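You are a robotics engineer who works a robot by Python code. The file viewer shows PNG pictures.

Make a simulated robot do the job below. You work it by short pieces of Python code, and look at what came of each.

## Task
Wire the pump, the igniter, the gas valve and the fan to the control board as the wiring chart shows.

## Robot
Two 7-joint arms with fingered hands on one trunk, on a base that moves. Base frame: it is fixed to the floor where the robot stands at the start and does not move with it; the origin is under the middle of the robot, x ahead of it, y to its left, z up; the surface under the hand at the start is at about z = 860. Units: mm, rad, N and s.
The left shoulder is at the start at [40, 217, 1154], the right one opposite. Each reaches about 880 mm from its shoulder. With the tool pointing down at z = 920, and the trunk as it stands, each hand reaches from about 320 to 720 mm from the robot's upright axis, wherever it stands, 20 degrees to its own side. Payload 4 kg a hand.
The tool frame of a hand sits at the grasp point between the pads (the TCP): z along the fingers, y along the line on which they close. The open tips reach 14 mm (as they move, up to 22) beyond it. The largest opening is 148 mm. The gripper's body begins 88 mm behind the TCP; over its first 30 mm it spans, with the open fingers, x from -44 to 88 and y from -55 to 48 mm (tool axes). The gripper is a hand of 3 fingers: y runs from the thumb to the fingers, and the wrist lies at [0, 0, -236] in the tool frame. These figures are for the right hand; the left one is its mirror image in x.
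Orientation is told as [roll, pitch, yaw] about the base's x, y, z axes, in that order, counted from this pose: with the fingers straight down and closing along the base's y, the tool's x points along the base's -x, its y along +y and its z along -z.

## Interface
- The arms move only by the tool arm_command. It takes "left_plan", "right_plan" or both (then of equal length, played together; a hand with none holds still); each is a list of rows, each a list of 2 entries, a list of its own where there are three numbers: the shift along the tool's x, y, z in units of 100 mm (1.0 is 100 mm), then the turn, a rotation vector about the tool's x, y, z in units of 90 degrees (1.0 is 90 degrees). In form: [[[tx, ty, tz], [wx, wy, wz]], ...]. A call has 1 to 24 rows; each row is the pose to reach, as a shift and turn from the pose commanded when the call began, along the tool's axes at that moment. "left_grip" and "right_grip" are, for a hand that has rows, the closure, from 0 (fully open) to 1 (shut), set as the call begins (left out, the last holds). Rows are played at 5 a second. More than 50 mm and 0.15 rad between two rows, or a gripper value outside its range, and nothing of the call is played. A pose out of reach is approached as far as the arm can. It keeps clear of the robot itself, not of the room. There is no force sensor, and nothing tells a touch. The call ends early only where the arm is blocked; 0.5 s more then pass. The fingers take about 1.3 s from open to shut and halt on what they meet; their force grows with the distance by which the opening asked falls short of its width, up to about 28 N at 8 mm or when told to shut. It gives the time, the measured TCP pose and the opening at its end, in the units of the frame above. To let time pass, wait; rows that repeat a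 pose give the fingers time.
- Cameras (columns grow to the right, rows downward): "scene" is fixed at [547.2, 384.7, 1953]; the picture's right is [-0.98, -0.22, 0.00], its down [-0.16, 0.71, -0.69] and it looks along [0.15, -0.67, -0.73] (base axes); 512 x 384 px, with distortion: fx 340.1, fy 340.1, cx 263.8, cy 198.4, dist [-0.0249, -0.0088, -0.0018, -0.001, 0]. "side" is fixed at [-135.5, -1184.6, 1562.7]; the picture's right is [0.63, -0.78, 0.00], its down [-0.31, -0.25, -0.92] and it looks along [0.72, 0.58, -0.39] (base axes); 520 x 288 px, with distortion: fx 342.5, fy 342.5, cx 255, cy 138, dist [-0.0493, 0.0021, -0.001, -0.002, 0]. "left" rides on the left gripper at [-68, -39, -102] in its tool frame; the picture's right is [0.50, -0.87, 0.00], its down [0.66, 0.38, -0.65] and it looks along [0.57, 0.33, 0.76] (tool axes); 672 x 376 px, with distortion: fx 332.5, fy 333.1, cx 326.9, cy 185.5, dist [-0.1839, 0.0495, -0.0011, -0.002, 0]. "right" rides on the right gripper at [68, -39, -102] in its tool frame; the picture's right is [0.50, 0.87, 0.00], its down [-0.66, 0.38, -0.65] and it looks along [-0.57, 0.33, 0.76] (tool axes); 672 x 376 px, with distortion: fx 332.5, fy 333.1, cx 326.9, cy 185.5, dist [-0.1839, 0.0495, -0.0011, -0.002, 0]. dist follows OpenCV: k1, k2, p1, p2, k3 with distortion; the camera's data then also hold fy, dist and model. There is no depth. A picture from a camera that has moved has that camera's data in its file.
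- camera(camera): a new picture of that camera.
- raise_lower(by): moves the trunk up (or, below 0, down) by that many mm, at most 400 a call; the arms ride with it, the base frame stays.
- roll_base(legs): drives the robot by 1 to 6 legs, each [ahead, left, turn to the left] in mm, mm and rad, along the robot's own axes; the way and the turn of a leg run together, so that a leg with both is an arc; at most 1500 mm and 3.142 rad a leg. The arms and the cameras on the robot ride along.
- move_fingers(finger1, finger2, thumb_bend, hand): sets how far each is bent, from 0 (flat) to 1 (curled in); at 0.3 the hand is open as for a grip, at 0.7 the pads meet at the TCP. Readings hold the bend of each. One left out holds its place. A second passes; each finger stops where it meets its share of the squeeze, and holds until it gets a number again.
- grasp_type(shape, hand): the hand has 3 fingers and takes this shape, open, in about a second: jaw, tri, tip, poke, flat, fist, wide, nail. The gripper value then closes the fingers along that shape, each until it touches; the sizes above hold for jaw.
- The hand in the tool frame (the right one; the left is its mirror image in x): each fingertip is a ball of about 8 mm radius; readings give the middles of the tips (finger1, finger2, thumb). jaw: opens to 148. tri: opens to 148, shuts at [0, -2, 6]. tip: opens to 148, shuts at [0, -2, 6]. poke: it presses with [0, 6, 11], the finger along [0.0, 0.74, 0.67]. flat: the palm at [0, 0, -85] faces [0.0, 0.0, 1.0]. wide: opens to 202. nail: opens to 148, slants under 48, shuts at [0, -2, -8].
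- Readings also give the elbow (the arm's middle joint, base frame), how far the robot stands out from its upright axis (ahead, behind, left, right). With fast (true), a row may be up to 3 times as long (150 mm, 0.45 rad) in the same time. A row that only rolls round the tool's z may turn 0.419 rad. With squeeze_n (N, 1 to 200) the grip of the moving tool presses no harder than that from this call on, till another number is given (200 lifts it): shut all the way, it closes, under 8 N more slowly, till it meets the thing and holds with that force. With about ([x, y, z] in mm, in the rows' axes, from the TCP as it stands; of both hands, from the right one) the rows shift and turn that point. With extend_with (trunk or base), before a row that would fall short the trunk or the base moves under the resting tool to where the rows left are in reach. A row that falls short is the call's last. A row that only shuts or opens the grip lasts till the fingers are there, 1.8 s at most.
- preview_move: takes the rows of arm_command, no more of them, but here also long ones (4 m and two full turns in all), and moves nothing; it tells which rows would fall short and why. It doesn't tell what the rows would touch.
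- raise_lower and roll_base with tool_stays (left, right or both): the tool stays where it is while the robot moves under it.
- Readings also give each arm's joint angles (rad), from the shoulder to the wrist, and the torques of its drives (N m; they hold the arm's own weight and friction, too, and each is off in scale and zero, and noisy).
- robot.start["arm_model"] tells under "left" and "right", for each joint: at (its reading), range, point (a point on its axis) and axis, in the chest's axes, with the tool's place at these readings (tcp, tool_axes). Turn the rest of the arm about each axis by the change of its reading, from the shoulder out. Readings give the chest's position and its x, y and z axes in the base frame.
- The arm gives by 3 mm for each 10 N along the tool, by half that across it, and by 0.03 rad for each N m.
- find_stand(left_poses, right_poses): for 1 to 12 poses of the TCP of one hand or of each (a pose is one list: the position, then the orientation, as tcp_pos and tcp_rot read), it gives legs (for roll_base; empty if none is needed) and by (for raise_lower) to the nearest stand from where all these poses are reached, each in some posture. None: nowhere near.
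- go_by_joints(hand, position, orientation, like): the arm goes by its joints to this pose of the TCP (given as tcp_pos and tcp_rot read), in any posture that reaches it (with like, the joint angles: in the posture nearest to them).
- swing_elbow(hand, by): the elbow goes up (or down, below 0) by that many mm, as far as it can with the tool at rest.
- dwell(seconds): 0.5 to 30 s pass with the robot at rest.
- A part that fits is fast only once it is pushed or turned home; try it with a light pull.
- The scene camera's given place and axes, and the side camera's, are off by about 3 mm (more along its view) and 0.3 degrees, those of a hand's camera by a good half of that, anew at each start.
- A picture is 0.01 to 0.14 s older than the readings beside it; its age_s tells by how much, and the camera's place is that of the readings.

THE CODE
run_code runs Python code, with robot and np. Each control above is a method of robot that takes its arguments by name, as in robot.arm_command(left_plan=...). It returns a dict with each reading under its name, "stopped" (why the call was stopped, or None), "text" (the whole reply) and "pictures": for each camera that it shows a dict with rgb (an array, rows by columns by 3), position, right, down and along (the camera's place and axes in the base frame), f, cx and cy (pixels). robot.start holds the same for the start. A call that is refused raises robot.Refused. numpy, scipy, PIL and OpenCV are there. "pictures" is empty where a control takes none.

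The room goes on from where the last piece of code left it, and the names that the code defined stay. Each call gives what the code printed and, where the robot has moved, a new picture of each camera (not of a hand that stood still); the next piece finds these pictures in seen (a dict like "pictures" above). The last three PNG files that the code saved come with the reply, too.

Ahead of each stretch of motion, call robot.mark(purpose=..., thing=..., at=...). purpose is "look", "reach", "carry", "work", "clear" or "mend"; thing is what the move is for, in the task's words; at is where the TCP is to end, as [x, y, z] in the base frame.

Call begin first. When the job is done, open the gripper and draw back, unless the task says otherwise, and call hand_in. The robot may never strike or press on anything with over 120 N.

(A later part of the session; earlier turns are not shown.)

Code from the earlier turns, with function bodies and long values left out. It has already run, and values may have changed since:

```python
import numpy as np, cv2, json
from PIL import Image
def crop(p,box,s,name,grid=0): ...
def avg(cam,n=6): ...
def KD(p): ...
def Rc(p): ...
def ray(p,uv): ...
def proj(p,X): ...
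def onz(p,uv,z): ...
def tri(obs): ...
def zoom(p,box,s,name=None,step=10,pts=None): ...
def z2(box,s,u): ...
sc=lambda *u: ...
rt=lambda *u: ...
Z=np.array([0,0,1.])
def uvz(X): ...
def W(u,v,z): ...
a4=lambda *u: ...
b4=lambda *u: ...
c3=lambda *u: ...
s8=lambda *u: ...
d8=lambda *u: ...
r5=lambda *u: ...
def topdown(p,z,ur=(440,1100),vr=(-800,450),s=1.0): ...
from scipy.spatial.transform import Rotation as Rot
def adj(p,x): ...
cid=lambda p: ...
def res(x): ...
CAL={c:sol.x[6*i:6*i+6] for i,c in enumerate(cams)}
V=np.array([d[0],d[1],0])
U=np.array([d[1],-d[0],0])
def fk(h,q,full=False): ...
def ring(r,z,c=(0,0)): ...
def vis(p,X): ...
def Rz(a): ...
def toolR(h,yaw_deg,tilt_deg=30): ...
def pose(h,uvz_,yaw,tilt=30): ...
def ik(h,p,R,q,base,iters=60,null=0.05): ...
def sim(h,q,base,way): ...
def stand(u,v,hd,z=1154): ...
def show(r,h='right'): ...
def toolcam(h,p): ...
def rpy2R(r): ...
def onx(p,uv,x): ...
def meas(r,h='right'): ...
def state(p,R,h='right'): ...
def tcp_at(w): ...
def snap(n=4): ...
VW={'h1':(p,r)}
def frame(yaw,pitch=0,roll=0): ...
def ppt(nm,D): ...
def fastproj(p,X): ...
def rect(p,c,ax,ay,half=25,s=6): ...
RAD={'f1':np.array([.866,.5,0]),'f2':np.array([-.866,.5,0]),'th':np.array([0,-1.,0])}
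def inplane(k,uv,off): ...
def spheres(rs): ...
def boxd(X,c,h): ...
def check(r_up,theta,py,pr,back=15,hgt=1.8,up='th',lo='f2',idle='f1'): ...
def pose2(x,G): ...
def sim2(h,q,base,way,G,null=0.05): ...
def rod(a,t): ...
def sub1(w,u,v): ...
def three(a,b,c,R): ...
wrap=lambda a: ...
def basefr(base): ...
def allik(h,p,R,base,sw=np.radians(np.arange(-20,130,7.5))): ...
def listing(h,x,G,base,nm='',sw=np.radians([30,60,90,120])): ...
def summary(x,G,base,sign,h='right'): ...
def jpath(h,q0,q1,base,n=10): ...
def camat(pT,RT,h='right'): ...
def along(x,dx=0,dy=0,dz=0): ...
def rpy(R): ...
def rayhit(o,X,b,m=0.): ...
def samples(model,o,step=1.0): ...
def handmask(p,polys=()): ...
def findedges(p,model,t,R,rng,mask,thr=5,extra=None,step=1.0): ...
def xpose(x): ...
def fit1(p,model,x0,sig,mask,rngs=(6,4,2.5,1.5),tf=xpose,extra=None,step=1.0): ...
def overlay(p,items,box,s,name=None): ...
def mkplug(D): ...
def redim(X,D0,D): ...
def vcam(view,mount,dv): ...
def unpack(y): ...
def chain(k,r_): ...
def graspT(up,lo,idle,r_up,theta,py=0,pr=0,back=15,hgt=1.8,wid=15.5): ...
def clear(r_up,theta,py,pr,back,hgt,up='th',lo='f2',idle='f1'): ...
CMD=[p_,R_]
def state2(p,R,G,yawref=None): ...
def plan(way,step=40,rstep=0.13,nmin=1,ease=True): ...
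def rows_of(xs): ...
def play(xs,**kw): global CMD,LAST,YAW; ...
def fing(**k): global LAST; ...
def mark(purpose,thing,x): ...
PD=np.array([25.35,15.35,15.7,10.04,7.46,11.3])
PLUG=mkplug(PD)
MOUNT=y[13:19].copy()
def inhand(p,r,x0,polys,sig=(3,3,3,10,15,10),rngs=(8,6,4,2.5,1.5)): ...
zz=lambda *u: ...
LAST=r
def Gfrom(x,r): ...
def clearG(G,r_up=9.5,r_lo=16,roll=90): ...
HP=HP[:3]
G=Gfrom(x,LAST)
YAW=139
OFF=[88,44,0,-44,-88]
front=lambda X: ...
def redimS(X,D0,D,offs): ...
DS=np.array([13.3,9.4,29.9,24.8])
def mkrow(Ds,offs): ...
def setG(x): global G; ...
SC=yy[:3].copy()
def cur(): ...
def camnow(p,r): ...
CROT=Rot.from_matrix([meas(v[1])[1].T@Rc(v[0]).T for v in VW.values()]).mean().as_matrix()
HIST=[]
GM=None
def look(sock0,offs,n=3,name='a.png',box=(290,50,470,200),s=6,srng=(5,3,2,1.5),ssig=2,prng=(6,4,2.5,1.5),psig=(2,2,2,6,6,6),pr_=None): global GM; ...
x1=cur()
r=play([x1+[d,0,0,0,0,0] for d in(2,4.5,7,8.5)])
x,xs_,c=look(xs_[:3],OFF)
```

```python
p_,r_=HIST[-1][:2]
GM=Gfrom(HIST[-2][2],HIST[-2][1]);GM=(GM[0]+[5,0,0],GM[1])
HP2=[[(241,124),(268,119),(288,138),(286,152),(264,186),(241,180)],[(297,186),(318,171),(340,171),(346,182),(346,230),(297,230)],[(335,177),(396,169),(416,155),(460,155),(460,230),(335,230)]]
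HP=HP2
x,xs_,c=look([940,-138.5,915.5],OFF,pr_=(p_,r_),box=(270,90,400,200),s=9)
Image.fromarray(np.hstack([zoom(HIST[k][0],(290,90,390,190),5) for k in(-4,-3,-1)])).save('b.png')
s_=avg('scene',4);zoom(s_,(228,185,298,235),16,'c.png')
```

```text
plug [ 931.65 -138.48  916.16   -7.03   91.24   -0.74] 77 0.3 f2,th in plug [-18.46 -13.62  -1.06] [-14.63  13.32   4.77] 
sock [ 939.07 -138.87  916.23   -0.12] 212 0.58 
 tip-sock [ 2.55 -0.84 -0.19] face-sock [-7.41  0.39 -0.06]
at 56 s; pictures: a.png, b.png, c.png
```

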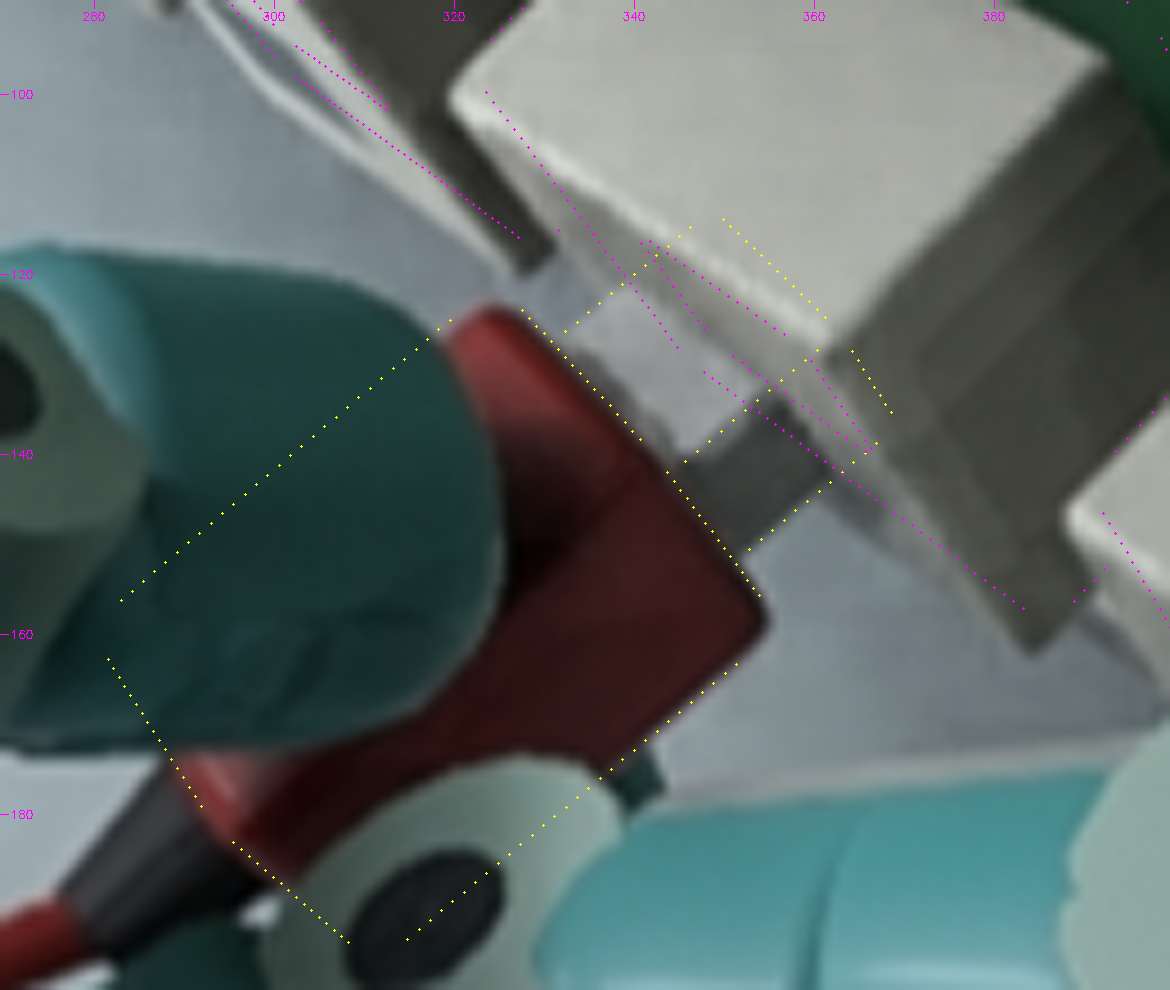

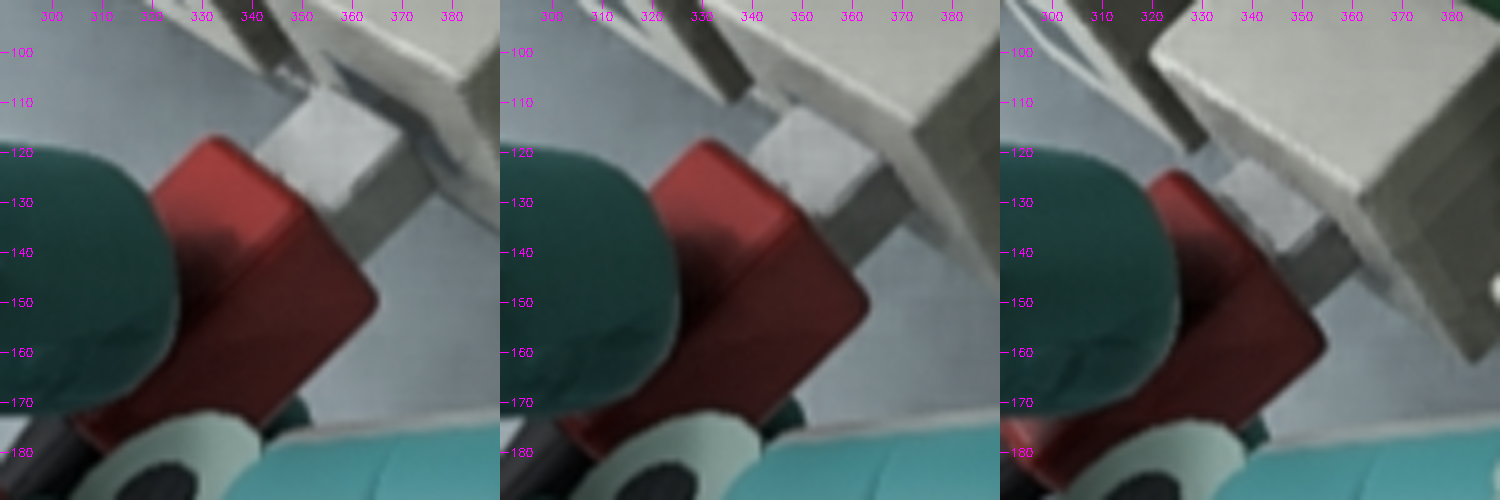

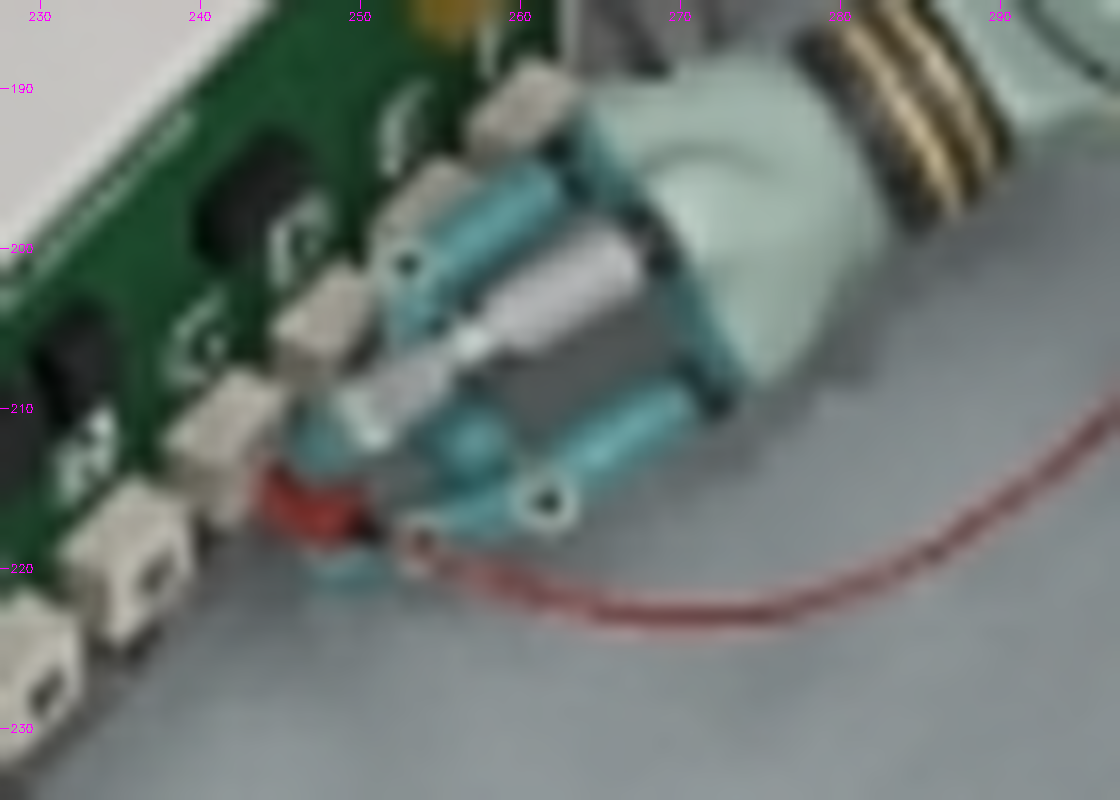

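```python
def jac(r,Xw):
    Rb=np.array(r['chest axes']).T;c_=np.array(r['chest position']);x,R,pp,aa=fk('right',r['right_joint angles'],True)
    pw=c_+pp@Rb.T;aw=aa@Rb.T;J=np.cross(aw,Xw-pw)/1000;return np.c_[J@U,J@V,J[:,2]]
print(jac(LAST,W(930,-138,915)))
for h_ in HIST: print(h_[1]['time_s'],h_[1]['right_joint torques'],h_[1]['right_bend'])
```

```text
[[ 0.3   0.12  0.62]
 [ 0.11 -0.62  0.17]
 [ 0.18 -0.17  0.36]
 [-0.07  0.3   0.29]
 [ 0.01  0.06  0.2 ]
 [ 0.18 -0.08  0.08]
 [-0.01  0.   -0.01]]
49.4 [11.43, 15.94, 4.59, 5.41, 0.57, 0.23, 0.09] [0.92, 0.62, 0.68]
52.7 [13.9, 14.39, 4.5, 5.9, 0.76, 0.18, 0.01] [0.92, 0.62, 0.68]
53.3 [15.13, 12.93, 3.8, 5.26, 0.74, 0.11, 0.02] [0.92, 0.62, 0.68]
54.3 [16.15, 13.17, 4.25, 4.71, 0.62, 0.49, 0.03] [0.92, 0.62, 0.68]
56.1 [16.77, 14.3, 4.55, 4.08, 0.33, 1.4, 0.06] [0.93, 0.6, 0.68]
56.1 [16.77, 14.3, 4.55, 4.08, 0.33, 1.4, 0.06] [0.93, 0.6, 0.68]
at 56 s; pictures: none, as the robot has not moved
```

```python
def playT(Ts,**kw):
    global CMD,LAST
    rows=[[(CMD[1].T@(p-CMD[0])/100).tolist(),(Rot.from_matrix(CMD[1].T@R).as_rotvec()/(np.pi/2)).tolist()] for p,R in Ts]
    r=robot.arm_command(right_plan=rows,**kw);LAST=r
    if r['stopped']: print('STOPPED',r['stopped']);CMD=list(meas(r))
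    else: CMD=[Ts[-1][0].copy(),Ts[-1][1].copy()]
    print('cmd-meas',uvz(CMD[0]-meas(r)[0]),'tips',r['right_fingertips'],'tau',r['right_joint torques'],'t',r['time_s']);return r
def about(T,piv,rv,d=(0,0,0)):
    Rr=Rot.from_rotvec(np.radians(rv[0]*U+rv[1]*V+rv[2]*Z)).as_matrix();return (piv+Rr@(T[0]-piv)+W(*d),Rr@T[1])
mark('mend','red lead, reseat grip at socket C',(*SC,0,90))
ft=np.array(LAST['right_fingertips']);piv=CMD[0]+CMD[1]@((ft[1]+ft[2])/2);T0=tuple(CMD)
r=playT([about(T0,piv,(0,0,a),d) for a,d in [(-2,(-1.5,-.2,0)),(-6,(-2.5,-.4,0)),(-11,(-3,-.6,0)),(-16,(-3,-.8,0)),(-20,(-3,-.8,0)),(-17,(-3,-.8,0))]])
xprev=np.array([932.5,-138.5,915.5,-4,90,0]);GM=Gfrom(xprev,LAST)
x,xs_,c=look([938.5,-138.5,915.3],OFF,box=(270,80,420,200),s=8,srng=(8,5,3,1.5))
```

```text
cmd-meas [-0.11 -0.01  1.87] tips [[-17.3, -9.1, -30.6], [-16.1, 10.0, 14.1], [0.0, -9.0, 1.4]] tau [13.32, 15.7, 4.91, 4.04, 0.26, 0.31, 0.06] t 57.9
plug [ 933.17 -138.66  914.06   -4.87   91.14    2.8 ] 63 0.24 f2,th in plug [-16.42 -13.44  -0.49] [-15.44  13.79   5.79] 
sock [ 938.7  -138.69  913.7     0.01] 316 0.3 
 tip-sock [ 4.46 -0.82  0.85] face-sock [-5.53  0.03  0.35]
at 58 s; pictures: scene, right, side, a.png
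```

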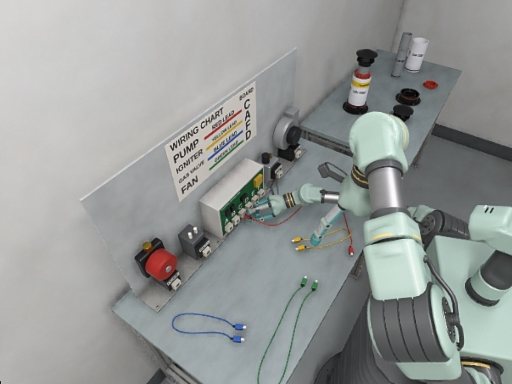

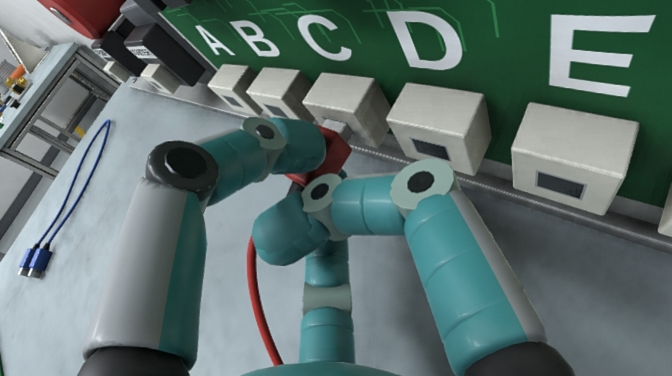

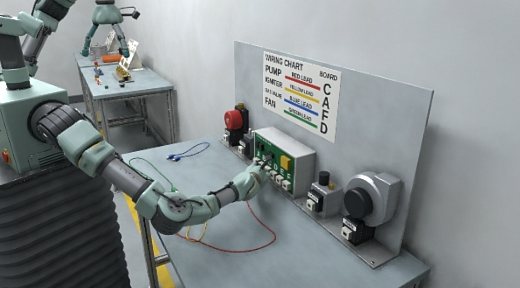

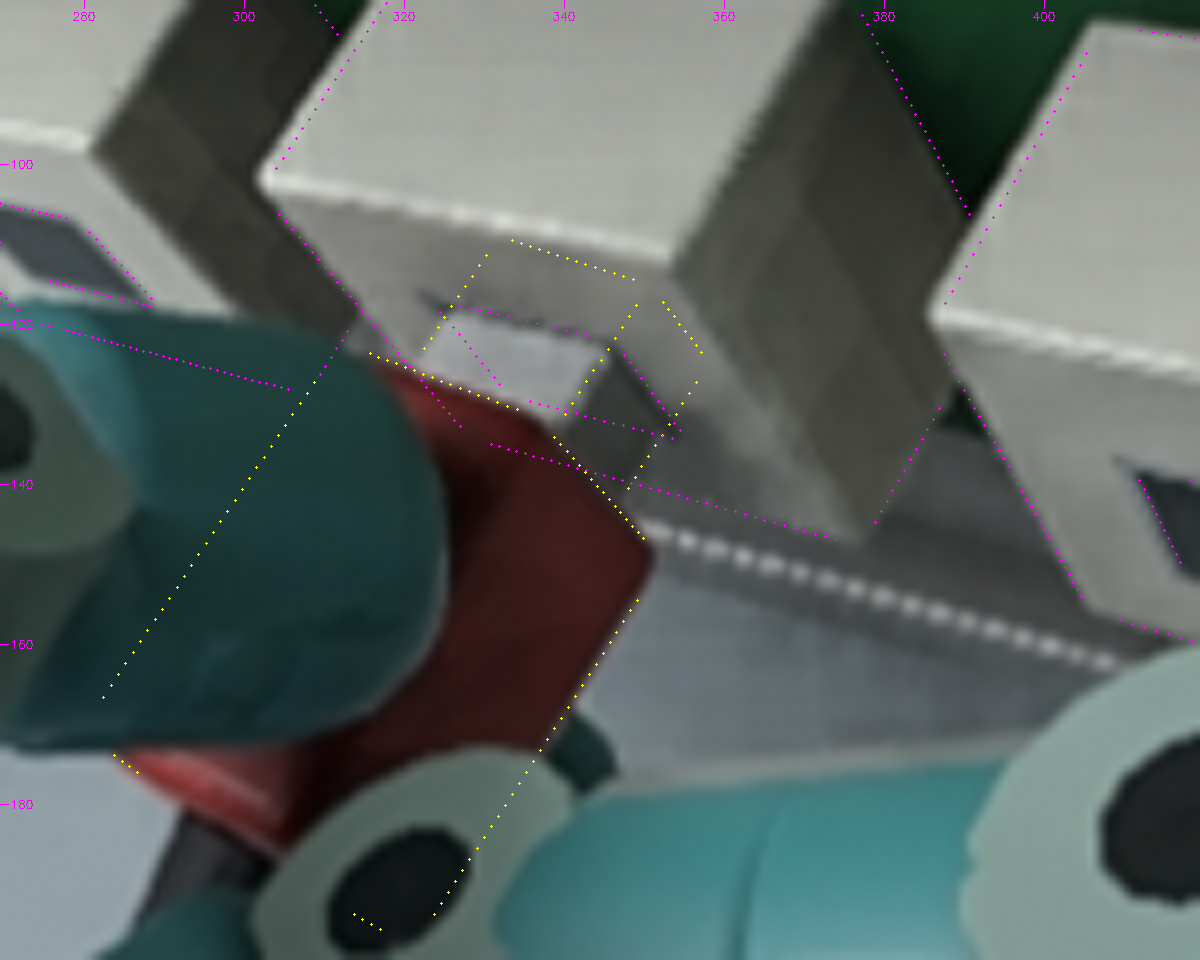

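```python
mark('work','red lead, push plug home in socket C',(*SC,0,90))
fing(finger2=0.715)
x,xs_,c=look(xs_[:3],OFF,box=(270,80,420,200),s=6,name='b.png')
T0=tuple(CMD)
r=playT([about(T0,piv,(0,0,a),d) for a,d in [(1,(.5,-.8,.6)),(2,(2,-1,.8)),(2,(4,-1,.8))]])
x,xs_,c=look(xs_[:3],OFF,box=(270,80,420,200),s=6)
```

```text
bend [0.92, 0.6, 0.69] tips [[-17.3, -9.1, -30.6], [-17.7, 12.7, 13.0], [-0.8, -6.4, 0.7]] None
plug [ 932.34 -138.72  914.96   -2.82   90.89    5.31] 61 0.33 f2,th in plug [-17.94 -14.76  -0.93] [-15.19  12.69   5.46] 
sock [ 938.34 -137.69  914.02   -0.06] 322 0.29 
 tip-sock [ 3.99 -1.52  1.87] face-sock [-6.   -1.03  0.94]
cmd-meas [ 2.   -0.47 -0.33] tips [[-17.3, -9.1, -30.6], [-19.1, 12.2, 12.5], [-0.8, -6.4, 0.7]] tau [13.0, 14.22, 4.58, 2.57, -0.01, 0.43, 0.06] t 59.9
plug [ 932.37 -141.32  918.51   -3.3    96.56   12.02] 41 0.35 f2,th in plug [-19.46 -14.96  -0.73] [-11.75  12.29   3.53] 
sock [ 938.23 -138.37  914.97   -0.08] 269 0.37 
 tip-sock [ 3.94 -3.52  5.64] face-sock [-5.86 -2.96  3.54]
at 60 s; pictures: scene, side, b.png, a.png
```

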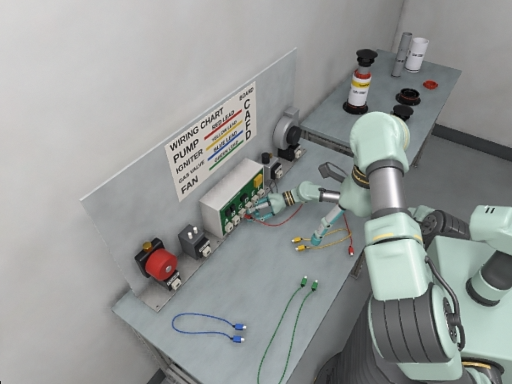

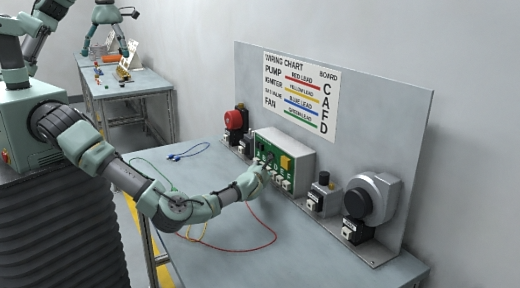

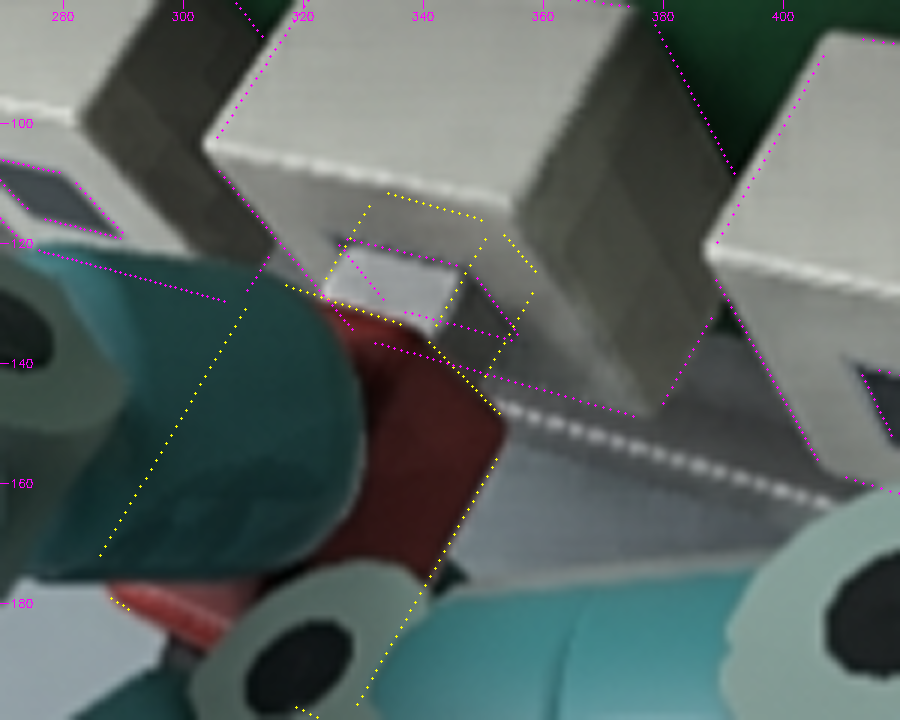

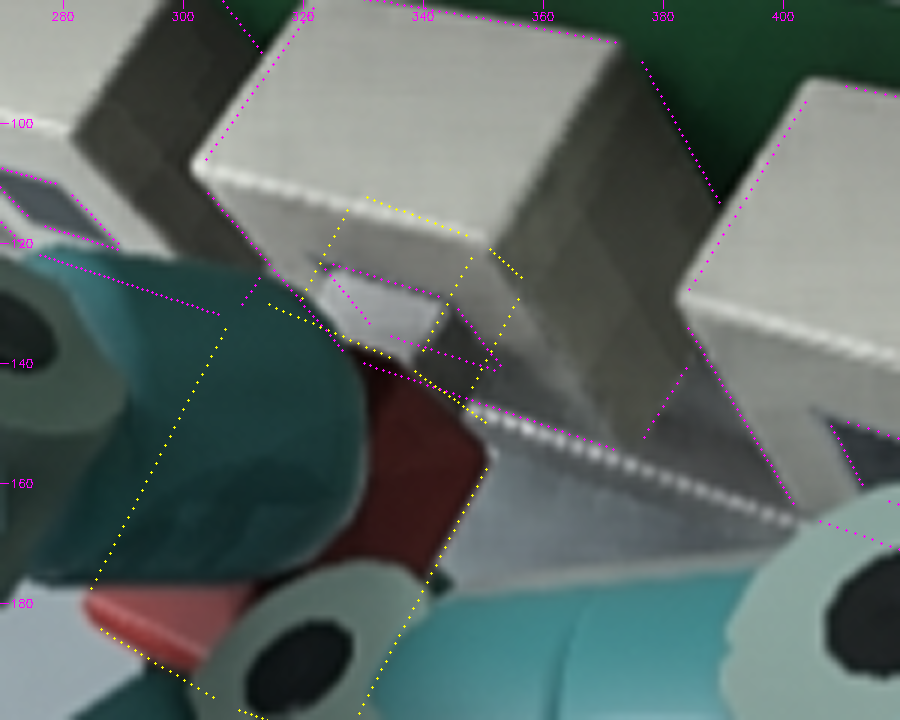

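```python
SKC=np.array([938.3,-138.4,915.0])
def tipw(t,T=None):
    pm,Rm=meas(LAST) if T is None else T;return uvz(pm+Rm@np.array(t))-SKC
print('now',[tipw(t) for t in LAST['right_fingertips']])
for b in (.56,.58,.6,.62,.64,.66,.68):
    r2=82-188*(b-.3);rt_=18.7-156*(b-.6)
    print(b,'f2',tipw(RAD['f2']*r2+6*Z),'th',tipw(RAD['th']*rt_+0*Z))
pm,Rm=meas(LAST);print('tool z',uvz(Rm[:,2]))
s_=avg('scene',6);zoom(adj(s_,CAL['scene']),(228,195,278,235),22,'c.png')
zoom(HIST[-1][0],(220,90,420,260),6,'a.png')
```

```text
now [array([-53.38, -19.11,  15.5 ]), array([-21.71,   0.43, -15.  ]), array([-20.14,  -7.03,  12.61])]
0.56 f2 [-32.06  -1.62 -21.47] th [-23.74   1.83  28.53]
0.58 f2 [-30.09  -2.24 -18.33] th [-23.11   0.19  25.95]
0.6 f2 [-28.13  -2.87 -15.18] th [-22.49  -1.45  23.37]
0.62 f2 [-26.16  -3.49 -12.04] th [-21.87  -3.09  20.79]
0.64 f2 [-24.2   -4.11  -8.89] th [-21.24  -4.73  18.21]
0.66 f2 [-22.24  -4.74  -5.75] th [-20.62  -6.36  15.63]
0.68 f2 [-20.27  -5.36  -2.6 ] th [-19.99  -8.    13.04]
tool z [ 0.67  0.69 -0.28]
at 60 s; pictures: c.png, a.png
```

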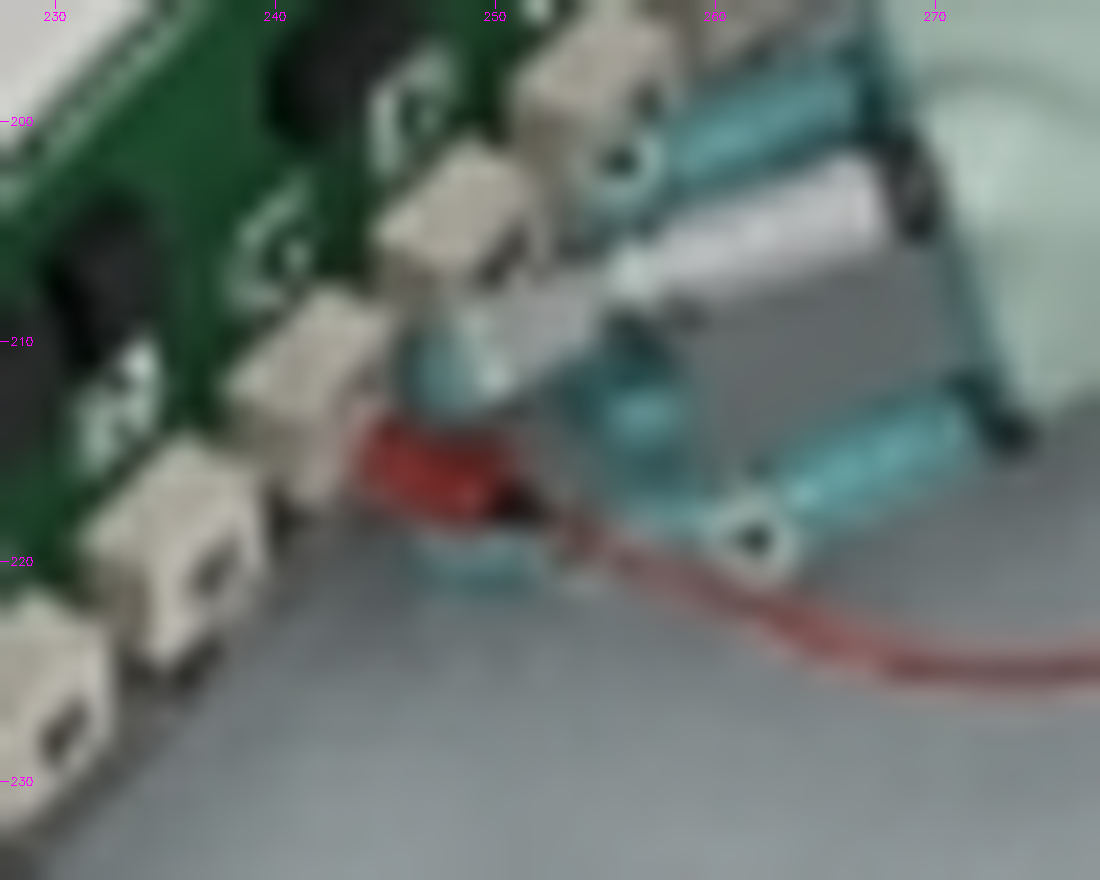

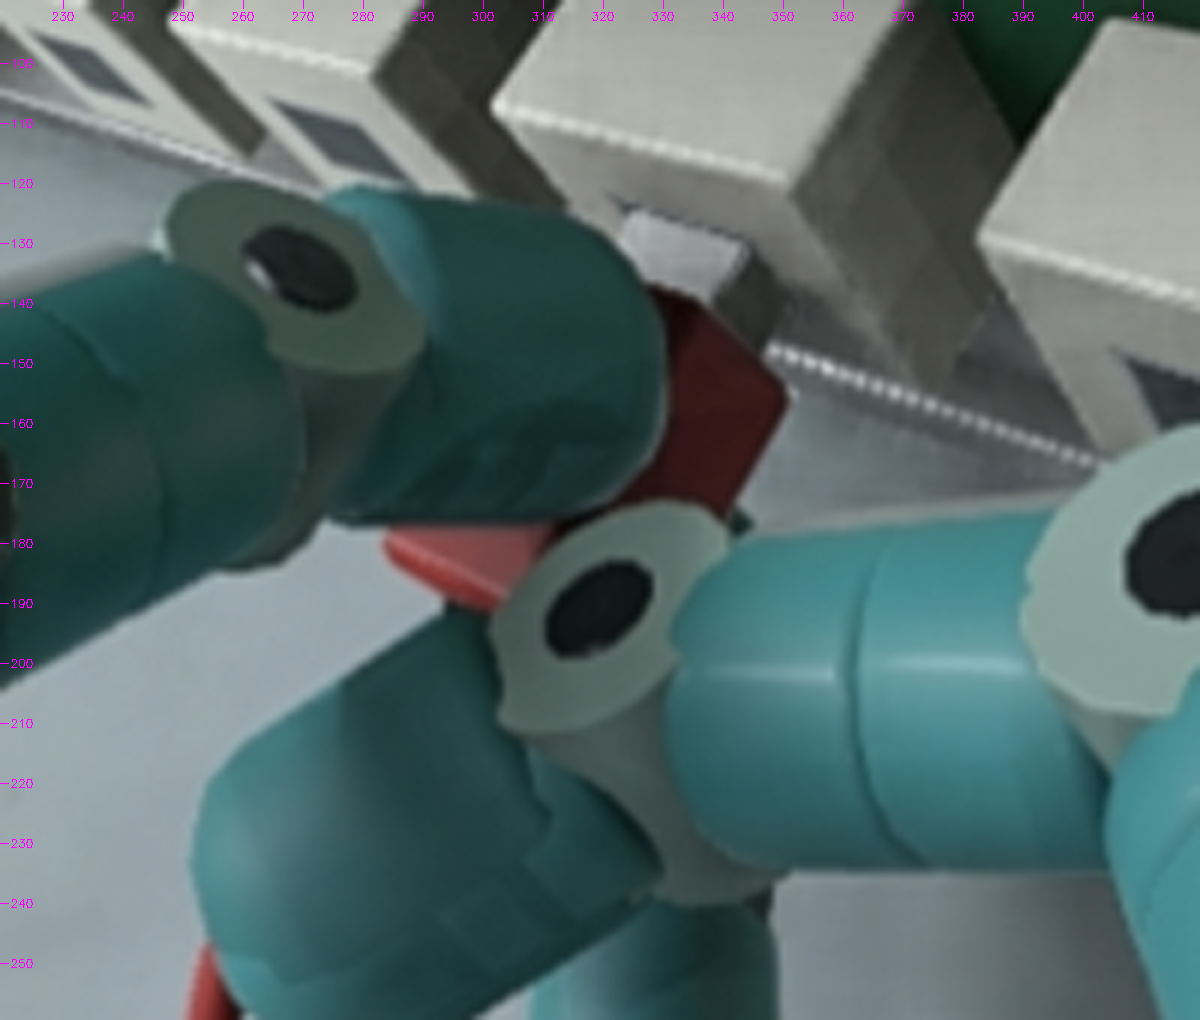

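```python
mark('mend','red lead, loosen grip at socket C',(*SC,0,90))
fing(finger2=0.58,thumb_bend=0.648);print([tipw(t) for t in LAST['right_fingertips']],LAST['right_joint torques'])
GM=Gfrom(np.array([932.5,-138.4,915,-3,90,2]),LAST)
x,xs_,c=look(xs_[:3],OFF,box=(250,80,420,220),s=7,psig=(2,1,1,5,3,5))
```

```text
bend [0.92, 0.57, 0.65] tips [[-17.3, -9.1, -30.6], [-28.1, 15.1, 6.0], [0.3, -12.7, 0.1]] None
[array([-51.62, -18.1 ,  15.33]), array([-30.2 ,  -0.07, -20.14]), array([-19.24,  -3.69,  18.34])] [13.56, 13.92, 4.86, 5.37, 0.32, 0.22, 0.08]
plug [ 932.45 -137.61  915.59   -0.26   90.32    5.08] 54 0.28 f2,th in plug [-26.09 -18.49   1.07] [-11.74  18.89   4.43] 
sock [ 938.2  -137.33  915.7     0.  ] 243 0.41 
 tip-sock [ 4.25 -0.32  0.78] face-sock [-5.75 -0.28 -0.11]
at 61 s; pictures: scene, side, a.png
```

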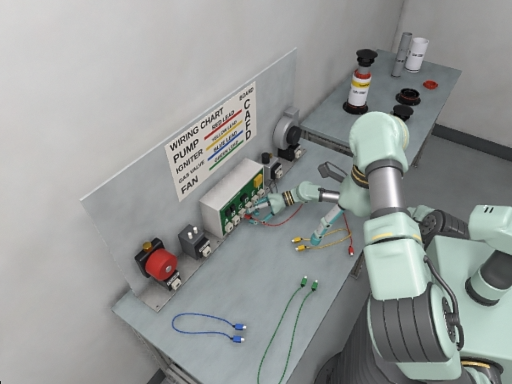

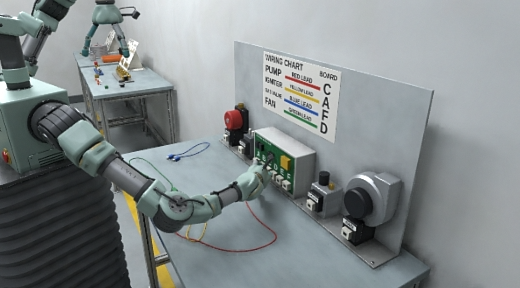

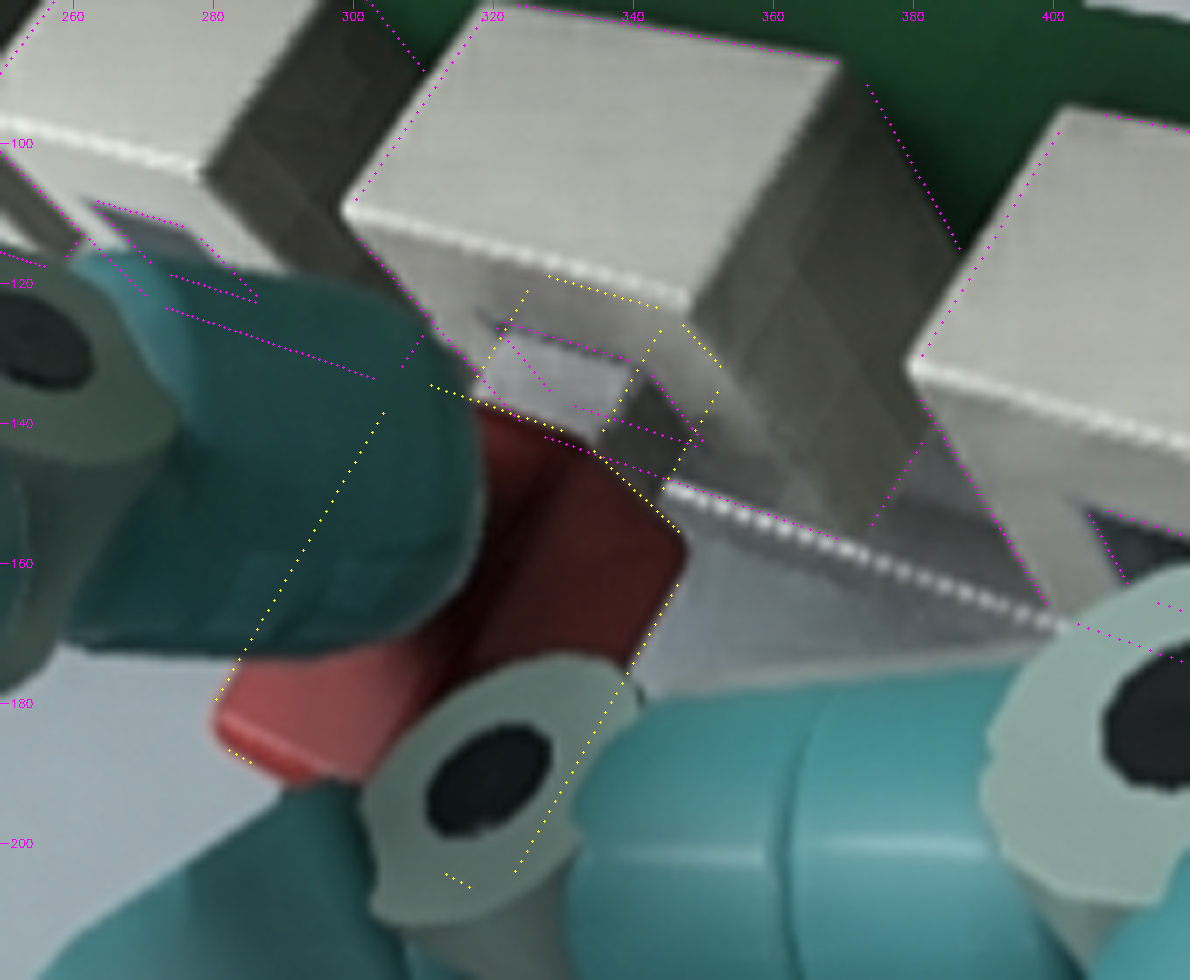

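```python
mark('work','red lead, push plug home in socket C',(*SC,0,90))
SKC=xs_[:3].copy()
TH=lambda b:RAD['th']*(18.7-156*(b-.6)+.8)+0*Z
F2=lambda b:RAD['f2']*(82-188*(b-.3)+1.5)+6*Z
pm,Rm=meas(LAST);mid=(TH(.668)+F2(.66))/2
print(tipw(TH(.668)),tipw(F2(.66)))
d=np.array([-41.5,0,-1.2])-tipw(mid);print(d)
T0=tuple(CMD);piv=T0[0]+T0[1]@mid
r=playT([about(T0,piv,(0,a,0),dd) for a,dd in [(0,(d[0]*.3,d[1]*.2,0)),(-2,(d[0]*.7,d[1]*.6,0)),(-5,(d[0],d[1],d[2]*.5)),(-7,d)]])
fing(finger2=0.66,thumb_bend=0.668)
GM=Gfrom(np.r_[SKC+[-5.7,0,0],0,90,4],LAST)
x,xs_,c=look(SKC,OFF,box=(250,60,420,220),s=6,psig=(2,1,1,5,3,5),srng=(8,5,3,1.5));SKC=xs_[:3].copy()
print([tipw(t) for t in LAST['right_fingertips']])
```

```text
[-18.67  -6.67  14.37] [-21.18  -4.52  -7.88]
[-21.57   5.59  -4.44]
cmd-meas [-0.75 -0.32  0.27] tips [[-17.3, -9.1, -30.6], [-28.1, 15.1, 6.0], [0.3, -12.7, 0.1]] tau [11.21, 13.79, 4.75, 5.6, 0.37, 0.1, 0.0] t 62.3
bend [0.92, 0.66, 0.67] tips [[-17.3, -9.1, -30.6], [-13.7, 6.6, 6.1], [-0.5, -8.9, 0.5]] None
plug [ 933.37 -138.09  914.22   -0.59   91.91    3.99] 109 0.26 f2,th in plug [-37.04  -8.29  -1.  ] [-35.35  12.71   0.54] 
sock [ 938.66 -138.6   914.68    0.05] 409 0.27 
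 tip-sock [4.72 0.4  0.24] face-sock [-5.29  0.5  -0.46]
[array([-74.12, -13.19,   6.55]), array([-41.66,   2.15, -11.26]), array([-41.45,  -0.08,   9.74])]
at 64 s; pictures: scene, right, side, a.png
```

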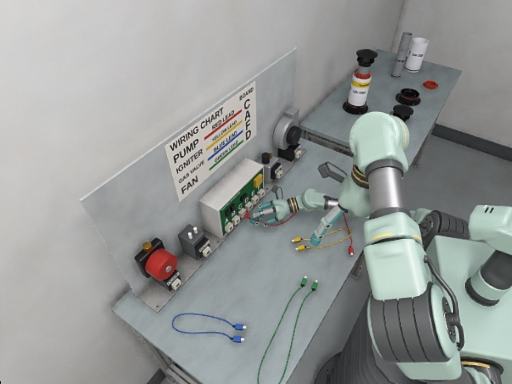

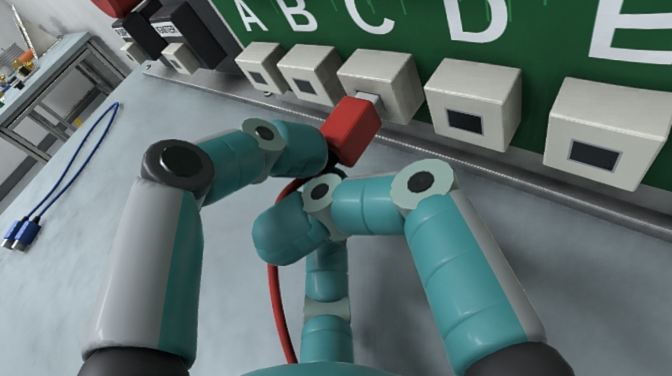

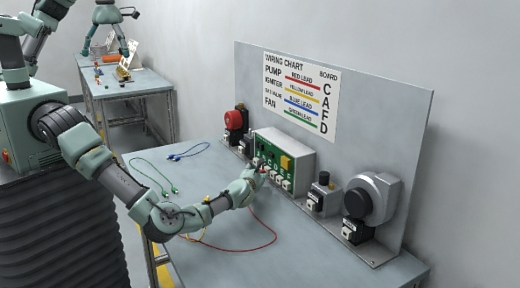

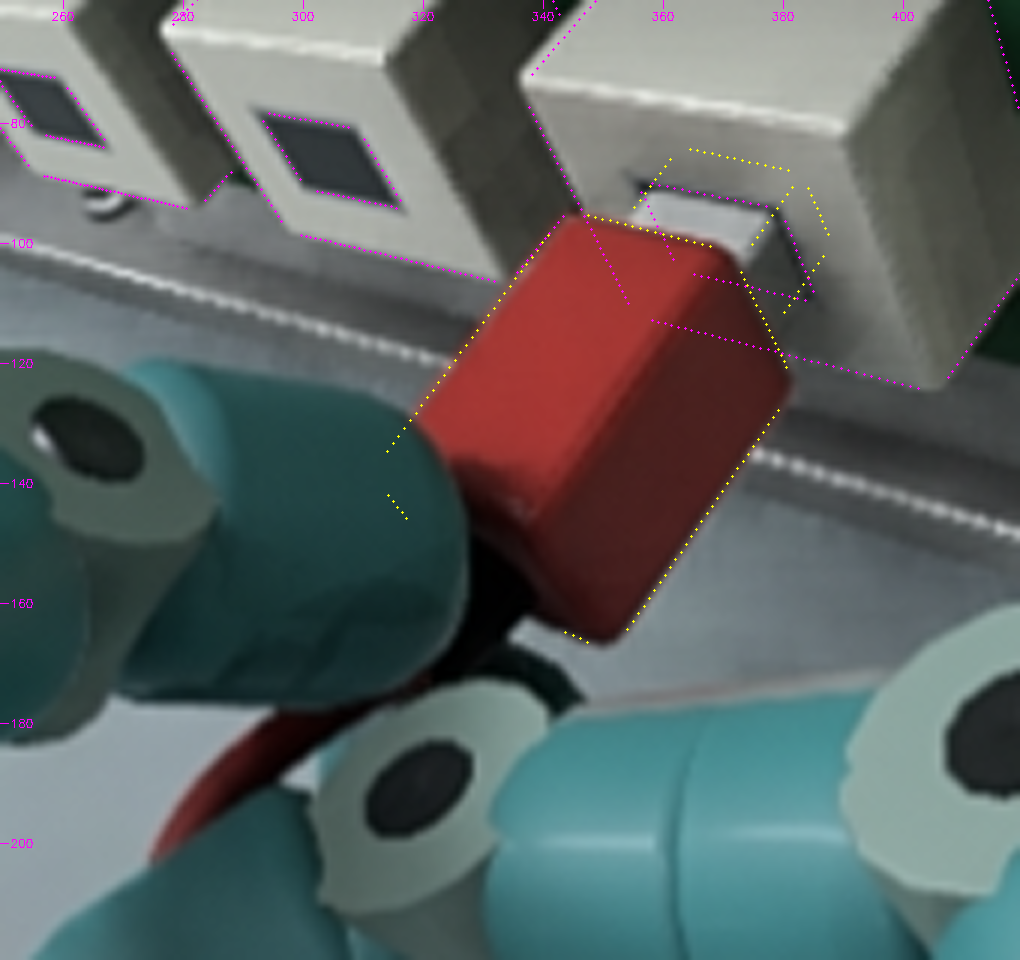

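```python
T0=tuple(CMD)
r=playT([about(T0,piv,(0,0,0),dd) for dd in [(2.5,-.6,0),(5,-.8,.2),(7.5,-.8,.4),(10,-.8,.5)]])
GM=Gfrom(np.r_[SKC+[-2.5,0,0],0,90,1],LAST)
x,xs_,c=look(SKC,OFF,box=(250,60,420,220),s=6,psig=(3,1,1,5,3,5),srng=(8,5,3,1.5),prng=(8,6,4,2.5,1.5));SKC=xs_[:3].copy()
print([tipw(t) for t in LAST['right_fingertips']])
```

```text
cmd-meas [ 2.7  -0.57  1.67] tips [[-17.3, -9.1, -30.6], [-18.5, 7.5, 7.7], [0.4, -7.1, -7.4]] tau [16.09, 15.14, 5.8, 4.92, 0.48, 0.95, 0.06] t 64.7
plug [ 937.62 -137.57  914.33   -2.7    98.93    8.26] 83 0.42 f2,th in plug [-37.44  -9.93  -0.07] [-35.42  17.07   8.02] 
sock [ 938.4  -137.69  914.42    0.01] 385 0.27 
 tip-sock [ 9.15 -0.35  1.36] face-sock [-0.78  0.12 -0.08]
[array([-66.85, -15.  ,   6.57]), array([-36.3 ,   3.41, -15.16]), array([-38.53,  -8.68,  10.28])]
at 65 s; pictures: scene, right, side, a.png
```

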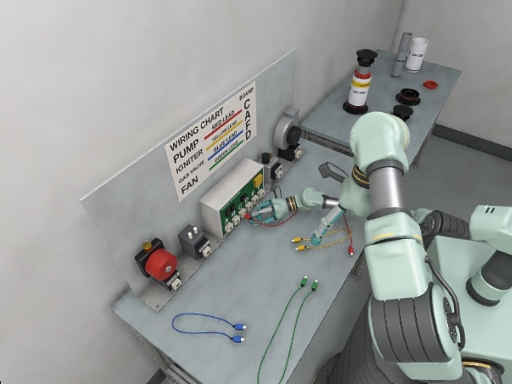

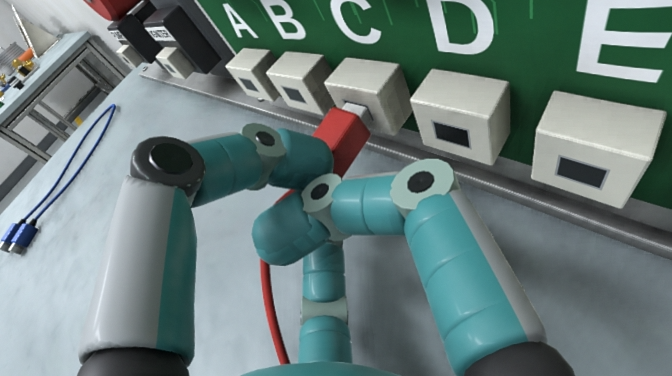

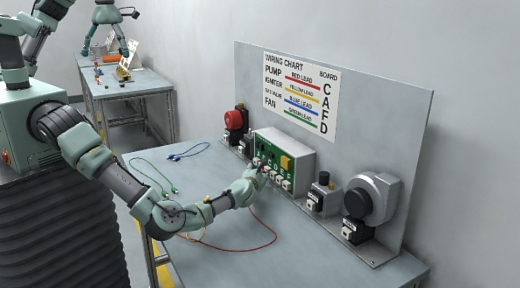

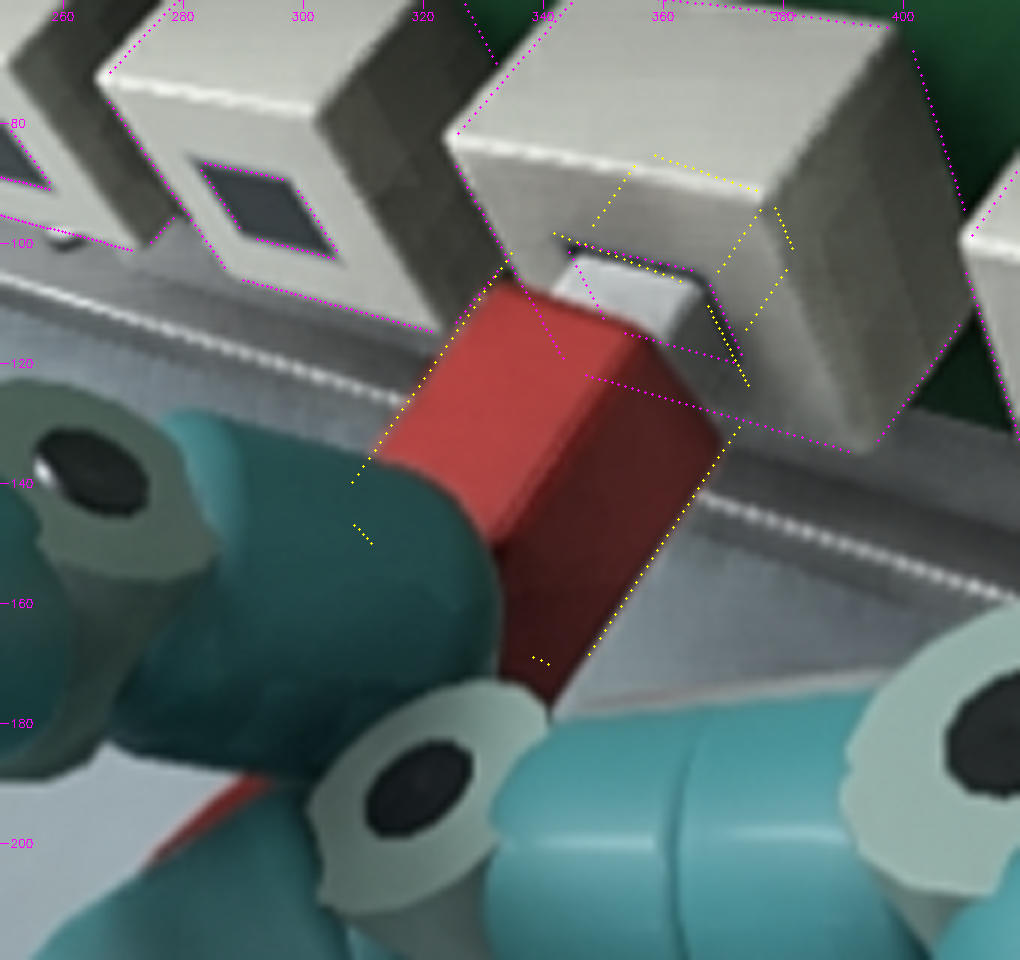

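```python
J=jac(LAST,W(*(SKC+[-31,0,0])));print(J)
dt=np.array(LAST['right_joint torques'])-np.array(HIST[-2][1]['right_joint torques']);print(dt)
w=1/np.array([1.5,1,.5,.7,.12,.12,.1]);print(np.linalg.lstsq(J*w[:,None],dt*w,rcond=None)[0])
GM=Gfrom(np.r_[SKC+[-5.7,0,0],0,90,5],LAST)
x,xs_,c=look(SKC,OFF,box=(120,80,420,300),s=4,psig=(2,1,1,5,3,5),pr_=HIST[-1][:2],prng=(4,2.5,1.5))
```

```text
[[ 0.3   0.12  0.6 ]
 [ 0.12 -0.47  0.19]
 [ 0.21 -0.27  0.39]
 [-0.12  0.34  0.33]
 [-0.01  0.04  0.11]
 [ 0.15 -0.12  0.09]
 [-0.    0.    0.  ]]
[ 4.25  0.25  0.84 -1.64  0.11  0.68 -0.02]
[5.43 0.92 0.2 ]
plug [ 933.81 -136.61  912.96   -3.69   91.93    8.6 ] 96 0.24 f2,th in plug [-33.5   -8.8    0.02] [-31.12  16.97  11.36] 
sock [ 938.41 -137.69  914.4     0.01] 397 0.28 
 tip-sock [5.31 0.44 0.07] face-sock [-4.6   1.08 -1.44]
at 65 s; pictures: a.png
```

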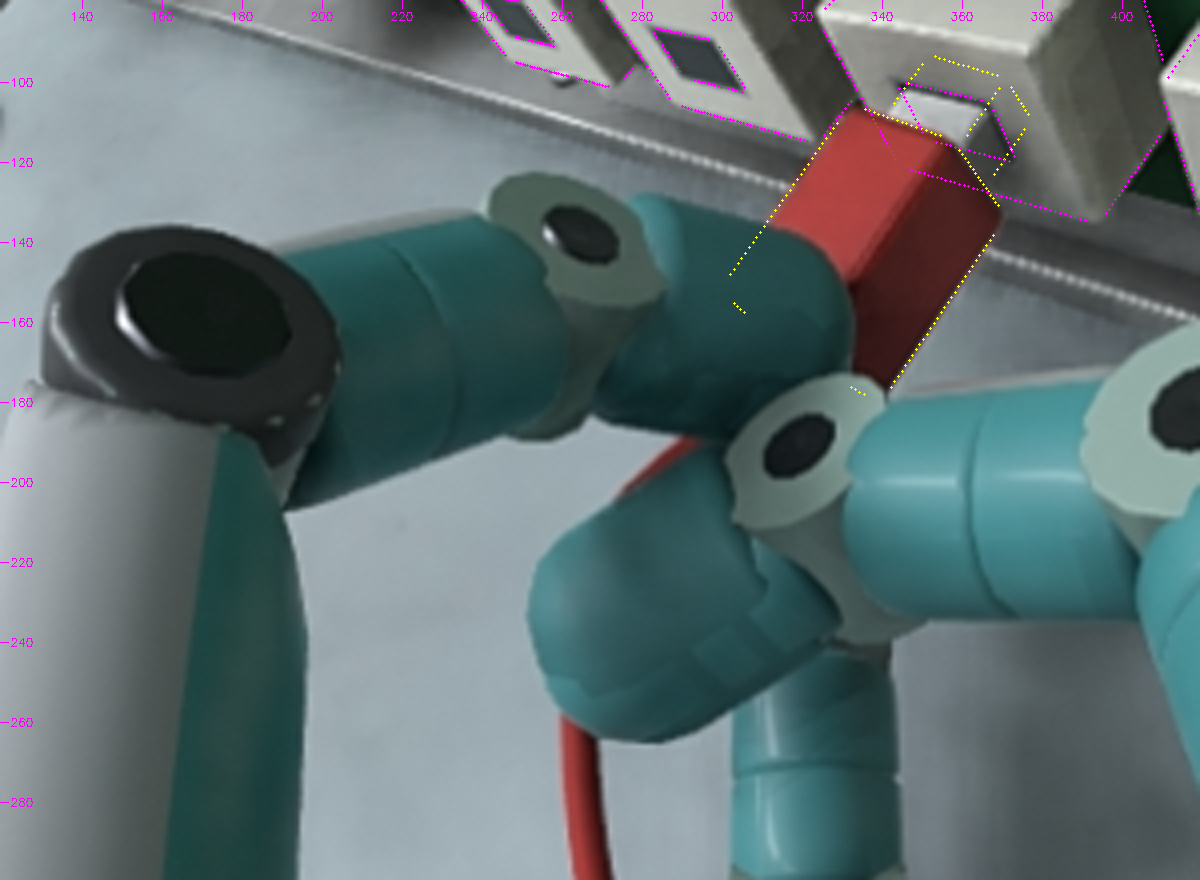

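```python
T0=tuple(CMD)
r=playT([about(T0,piv,(0,0,0),dd) for dd in [(-1.5,0,1.5),(-2,-.5,3.5),(-1.5,-1,4.2),(0,-1,4.2)]])
GM=Gfrom(np.r_[SKC+[-4.5,0,0],0,90,1],LAST)
x,xs_,c=look(SKC,OFF,box=(250,60,420,220),s=6,psig=(3,1,1,5,3,5),srng=(8,5,3,1.5),prng=(6,4,2.5,1.5));SKC=xs_[:3].copy()
print([tipw(t) for t in LAST['right_fingertips']])
```

```text
cmd-meas [0.22 2.29 2.57] tips [[-17.3, -9.1, -30.6], [-5.8, 12.5, 4.3], [-0.3, -9.6, -5.1]] tau [15.59, 13.73, 5.26, 7.82, 0.58, 0.61, 0.02] t 66.2
plug [ 935.25 -136.6   914.39   -8.34   89.37   -3.67] 83 0.25 f2,th in plug [-20.51  -9.44  15.92] [-31.55  12.57  15.1 ] 
sock [ 938.92 -138.51  914.1     0.01] 378 0.29 
 tip-sock [ 6.25  0.46 -0.35] face-sock [-3.67  1.91  0.29]
[array([-64.92, -17.94,  10.15]), array([-26.83, -10.89,  -7.64]), array([-36.18,  -8.44,  15.02])]
at 66 s; pictures: scene, right, side, a.png
```

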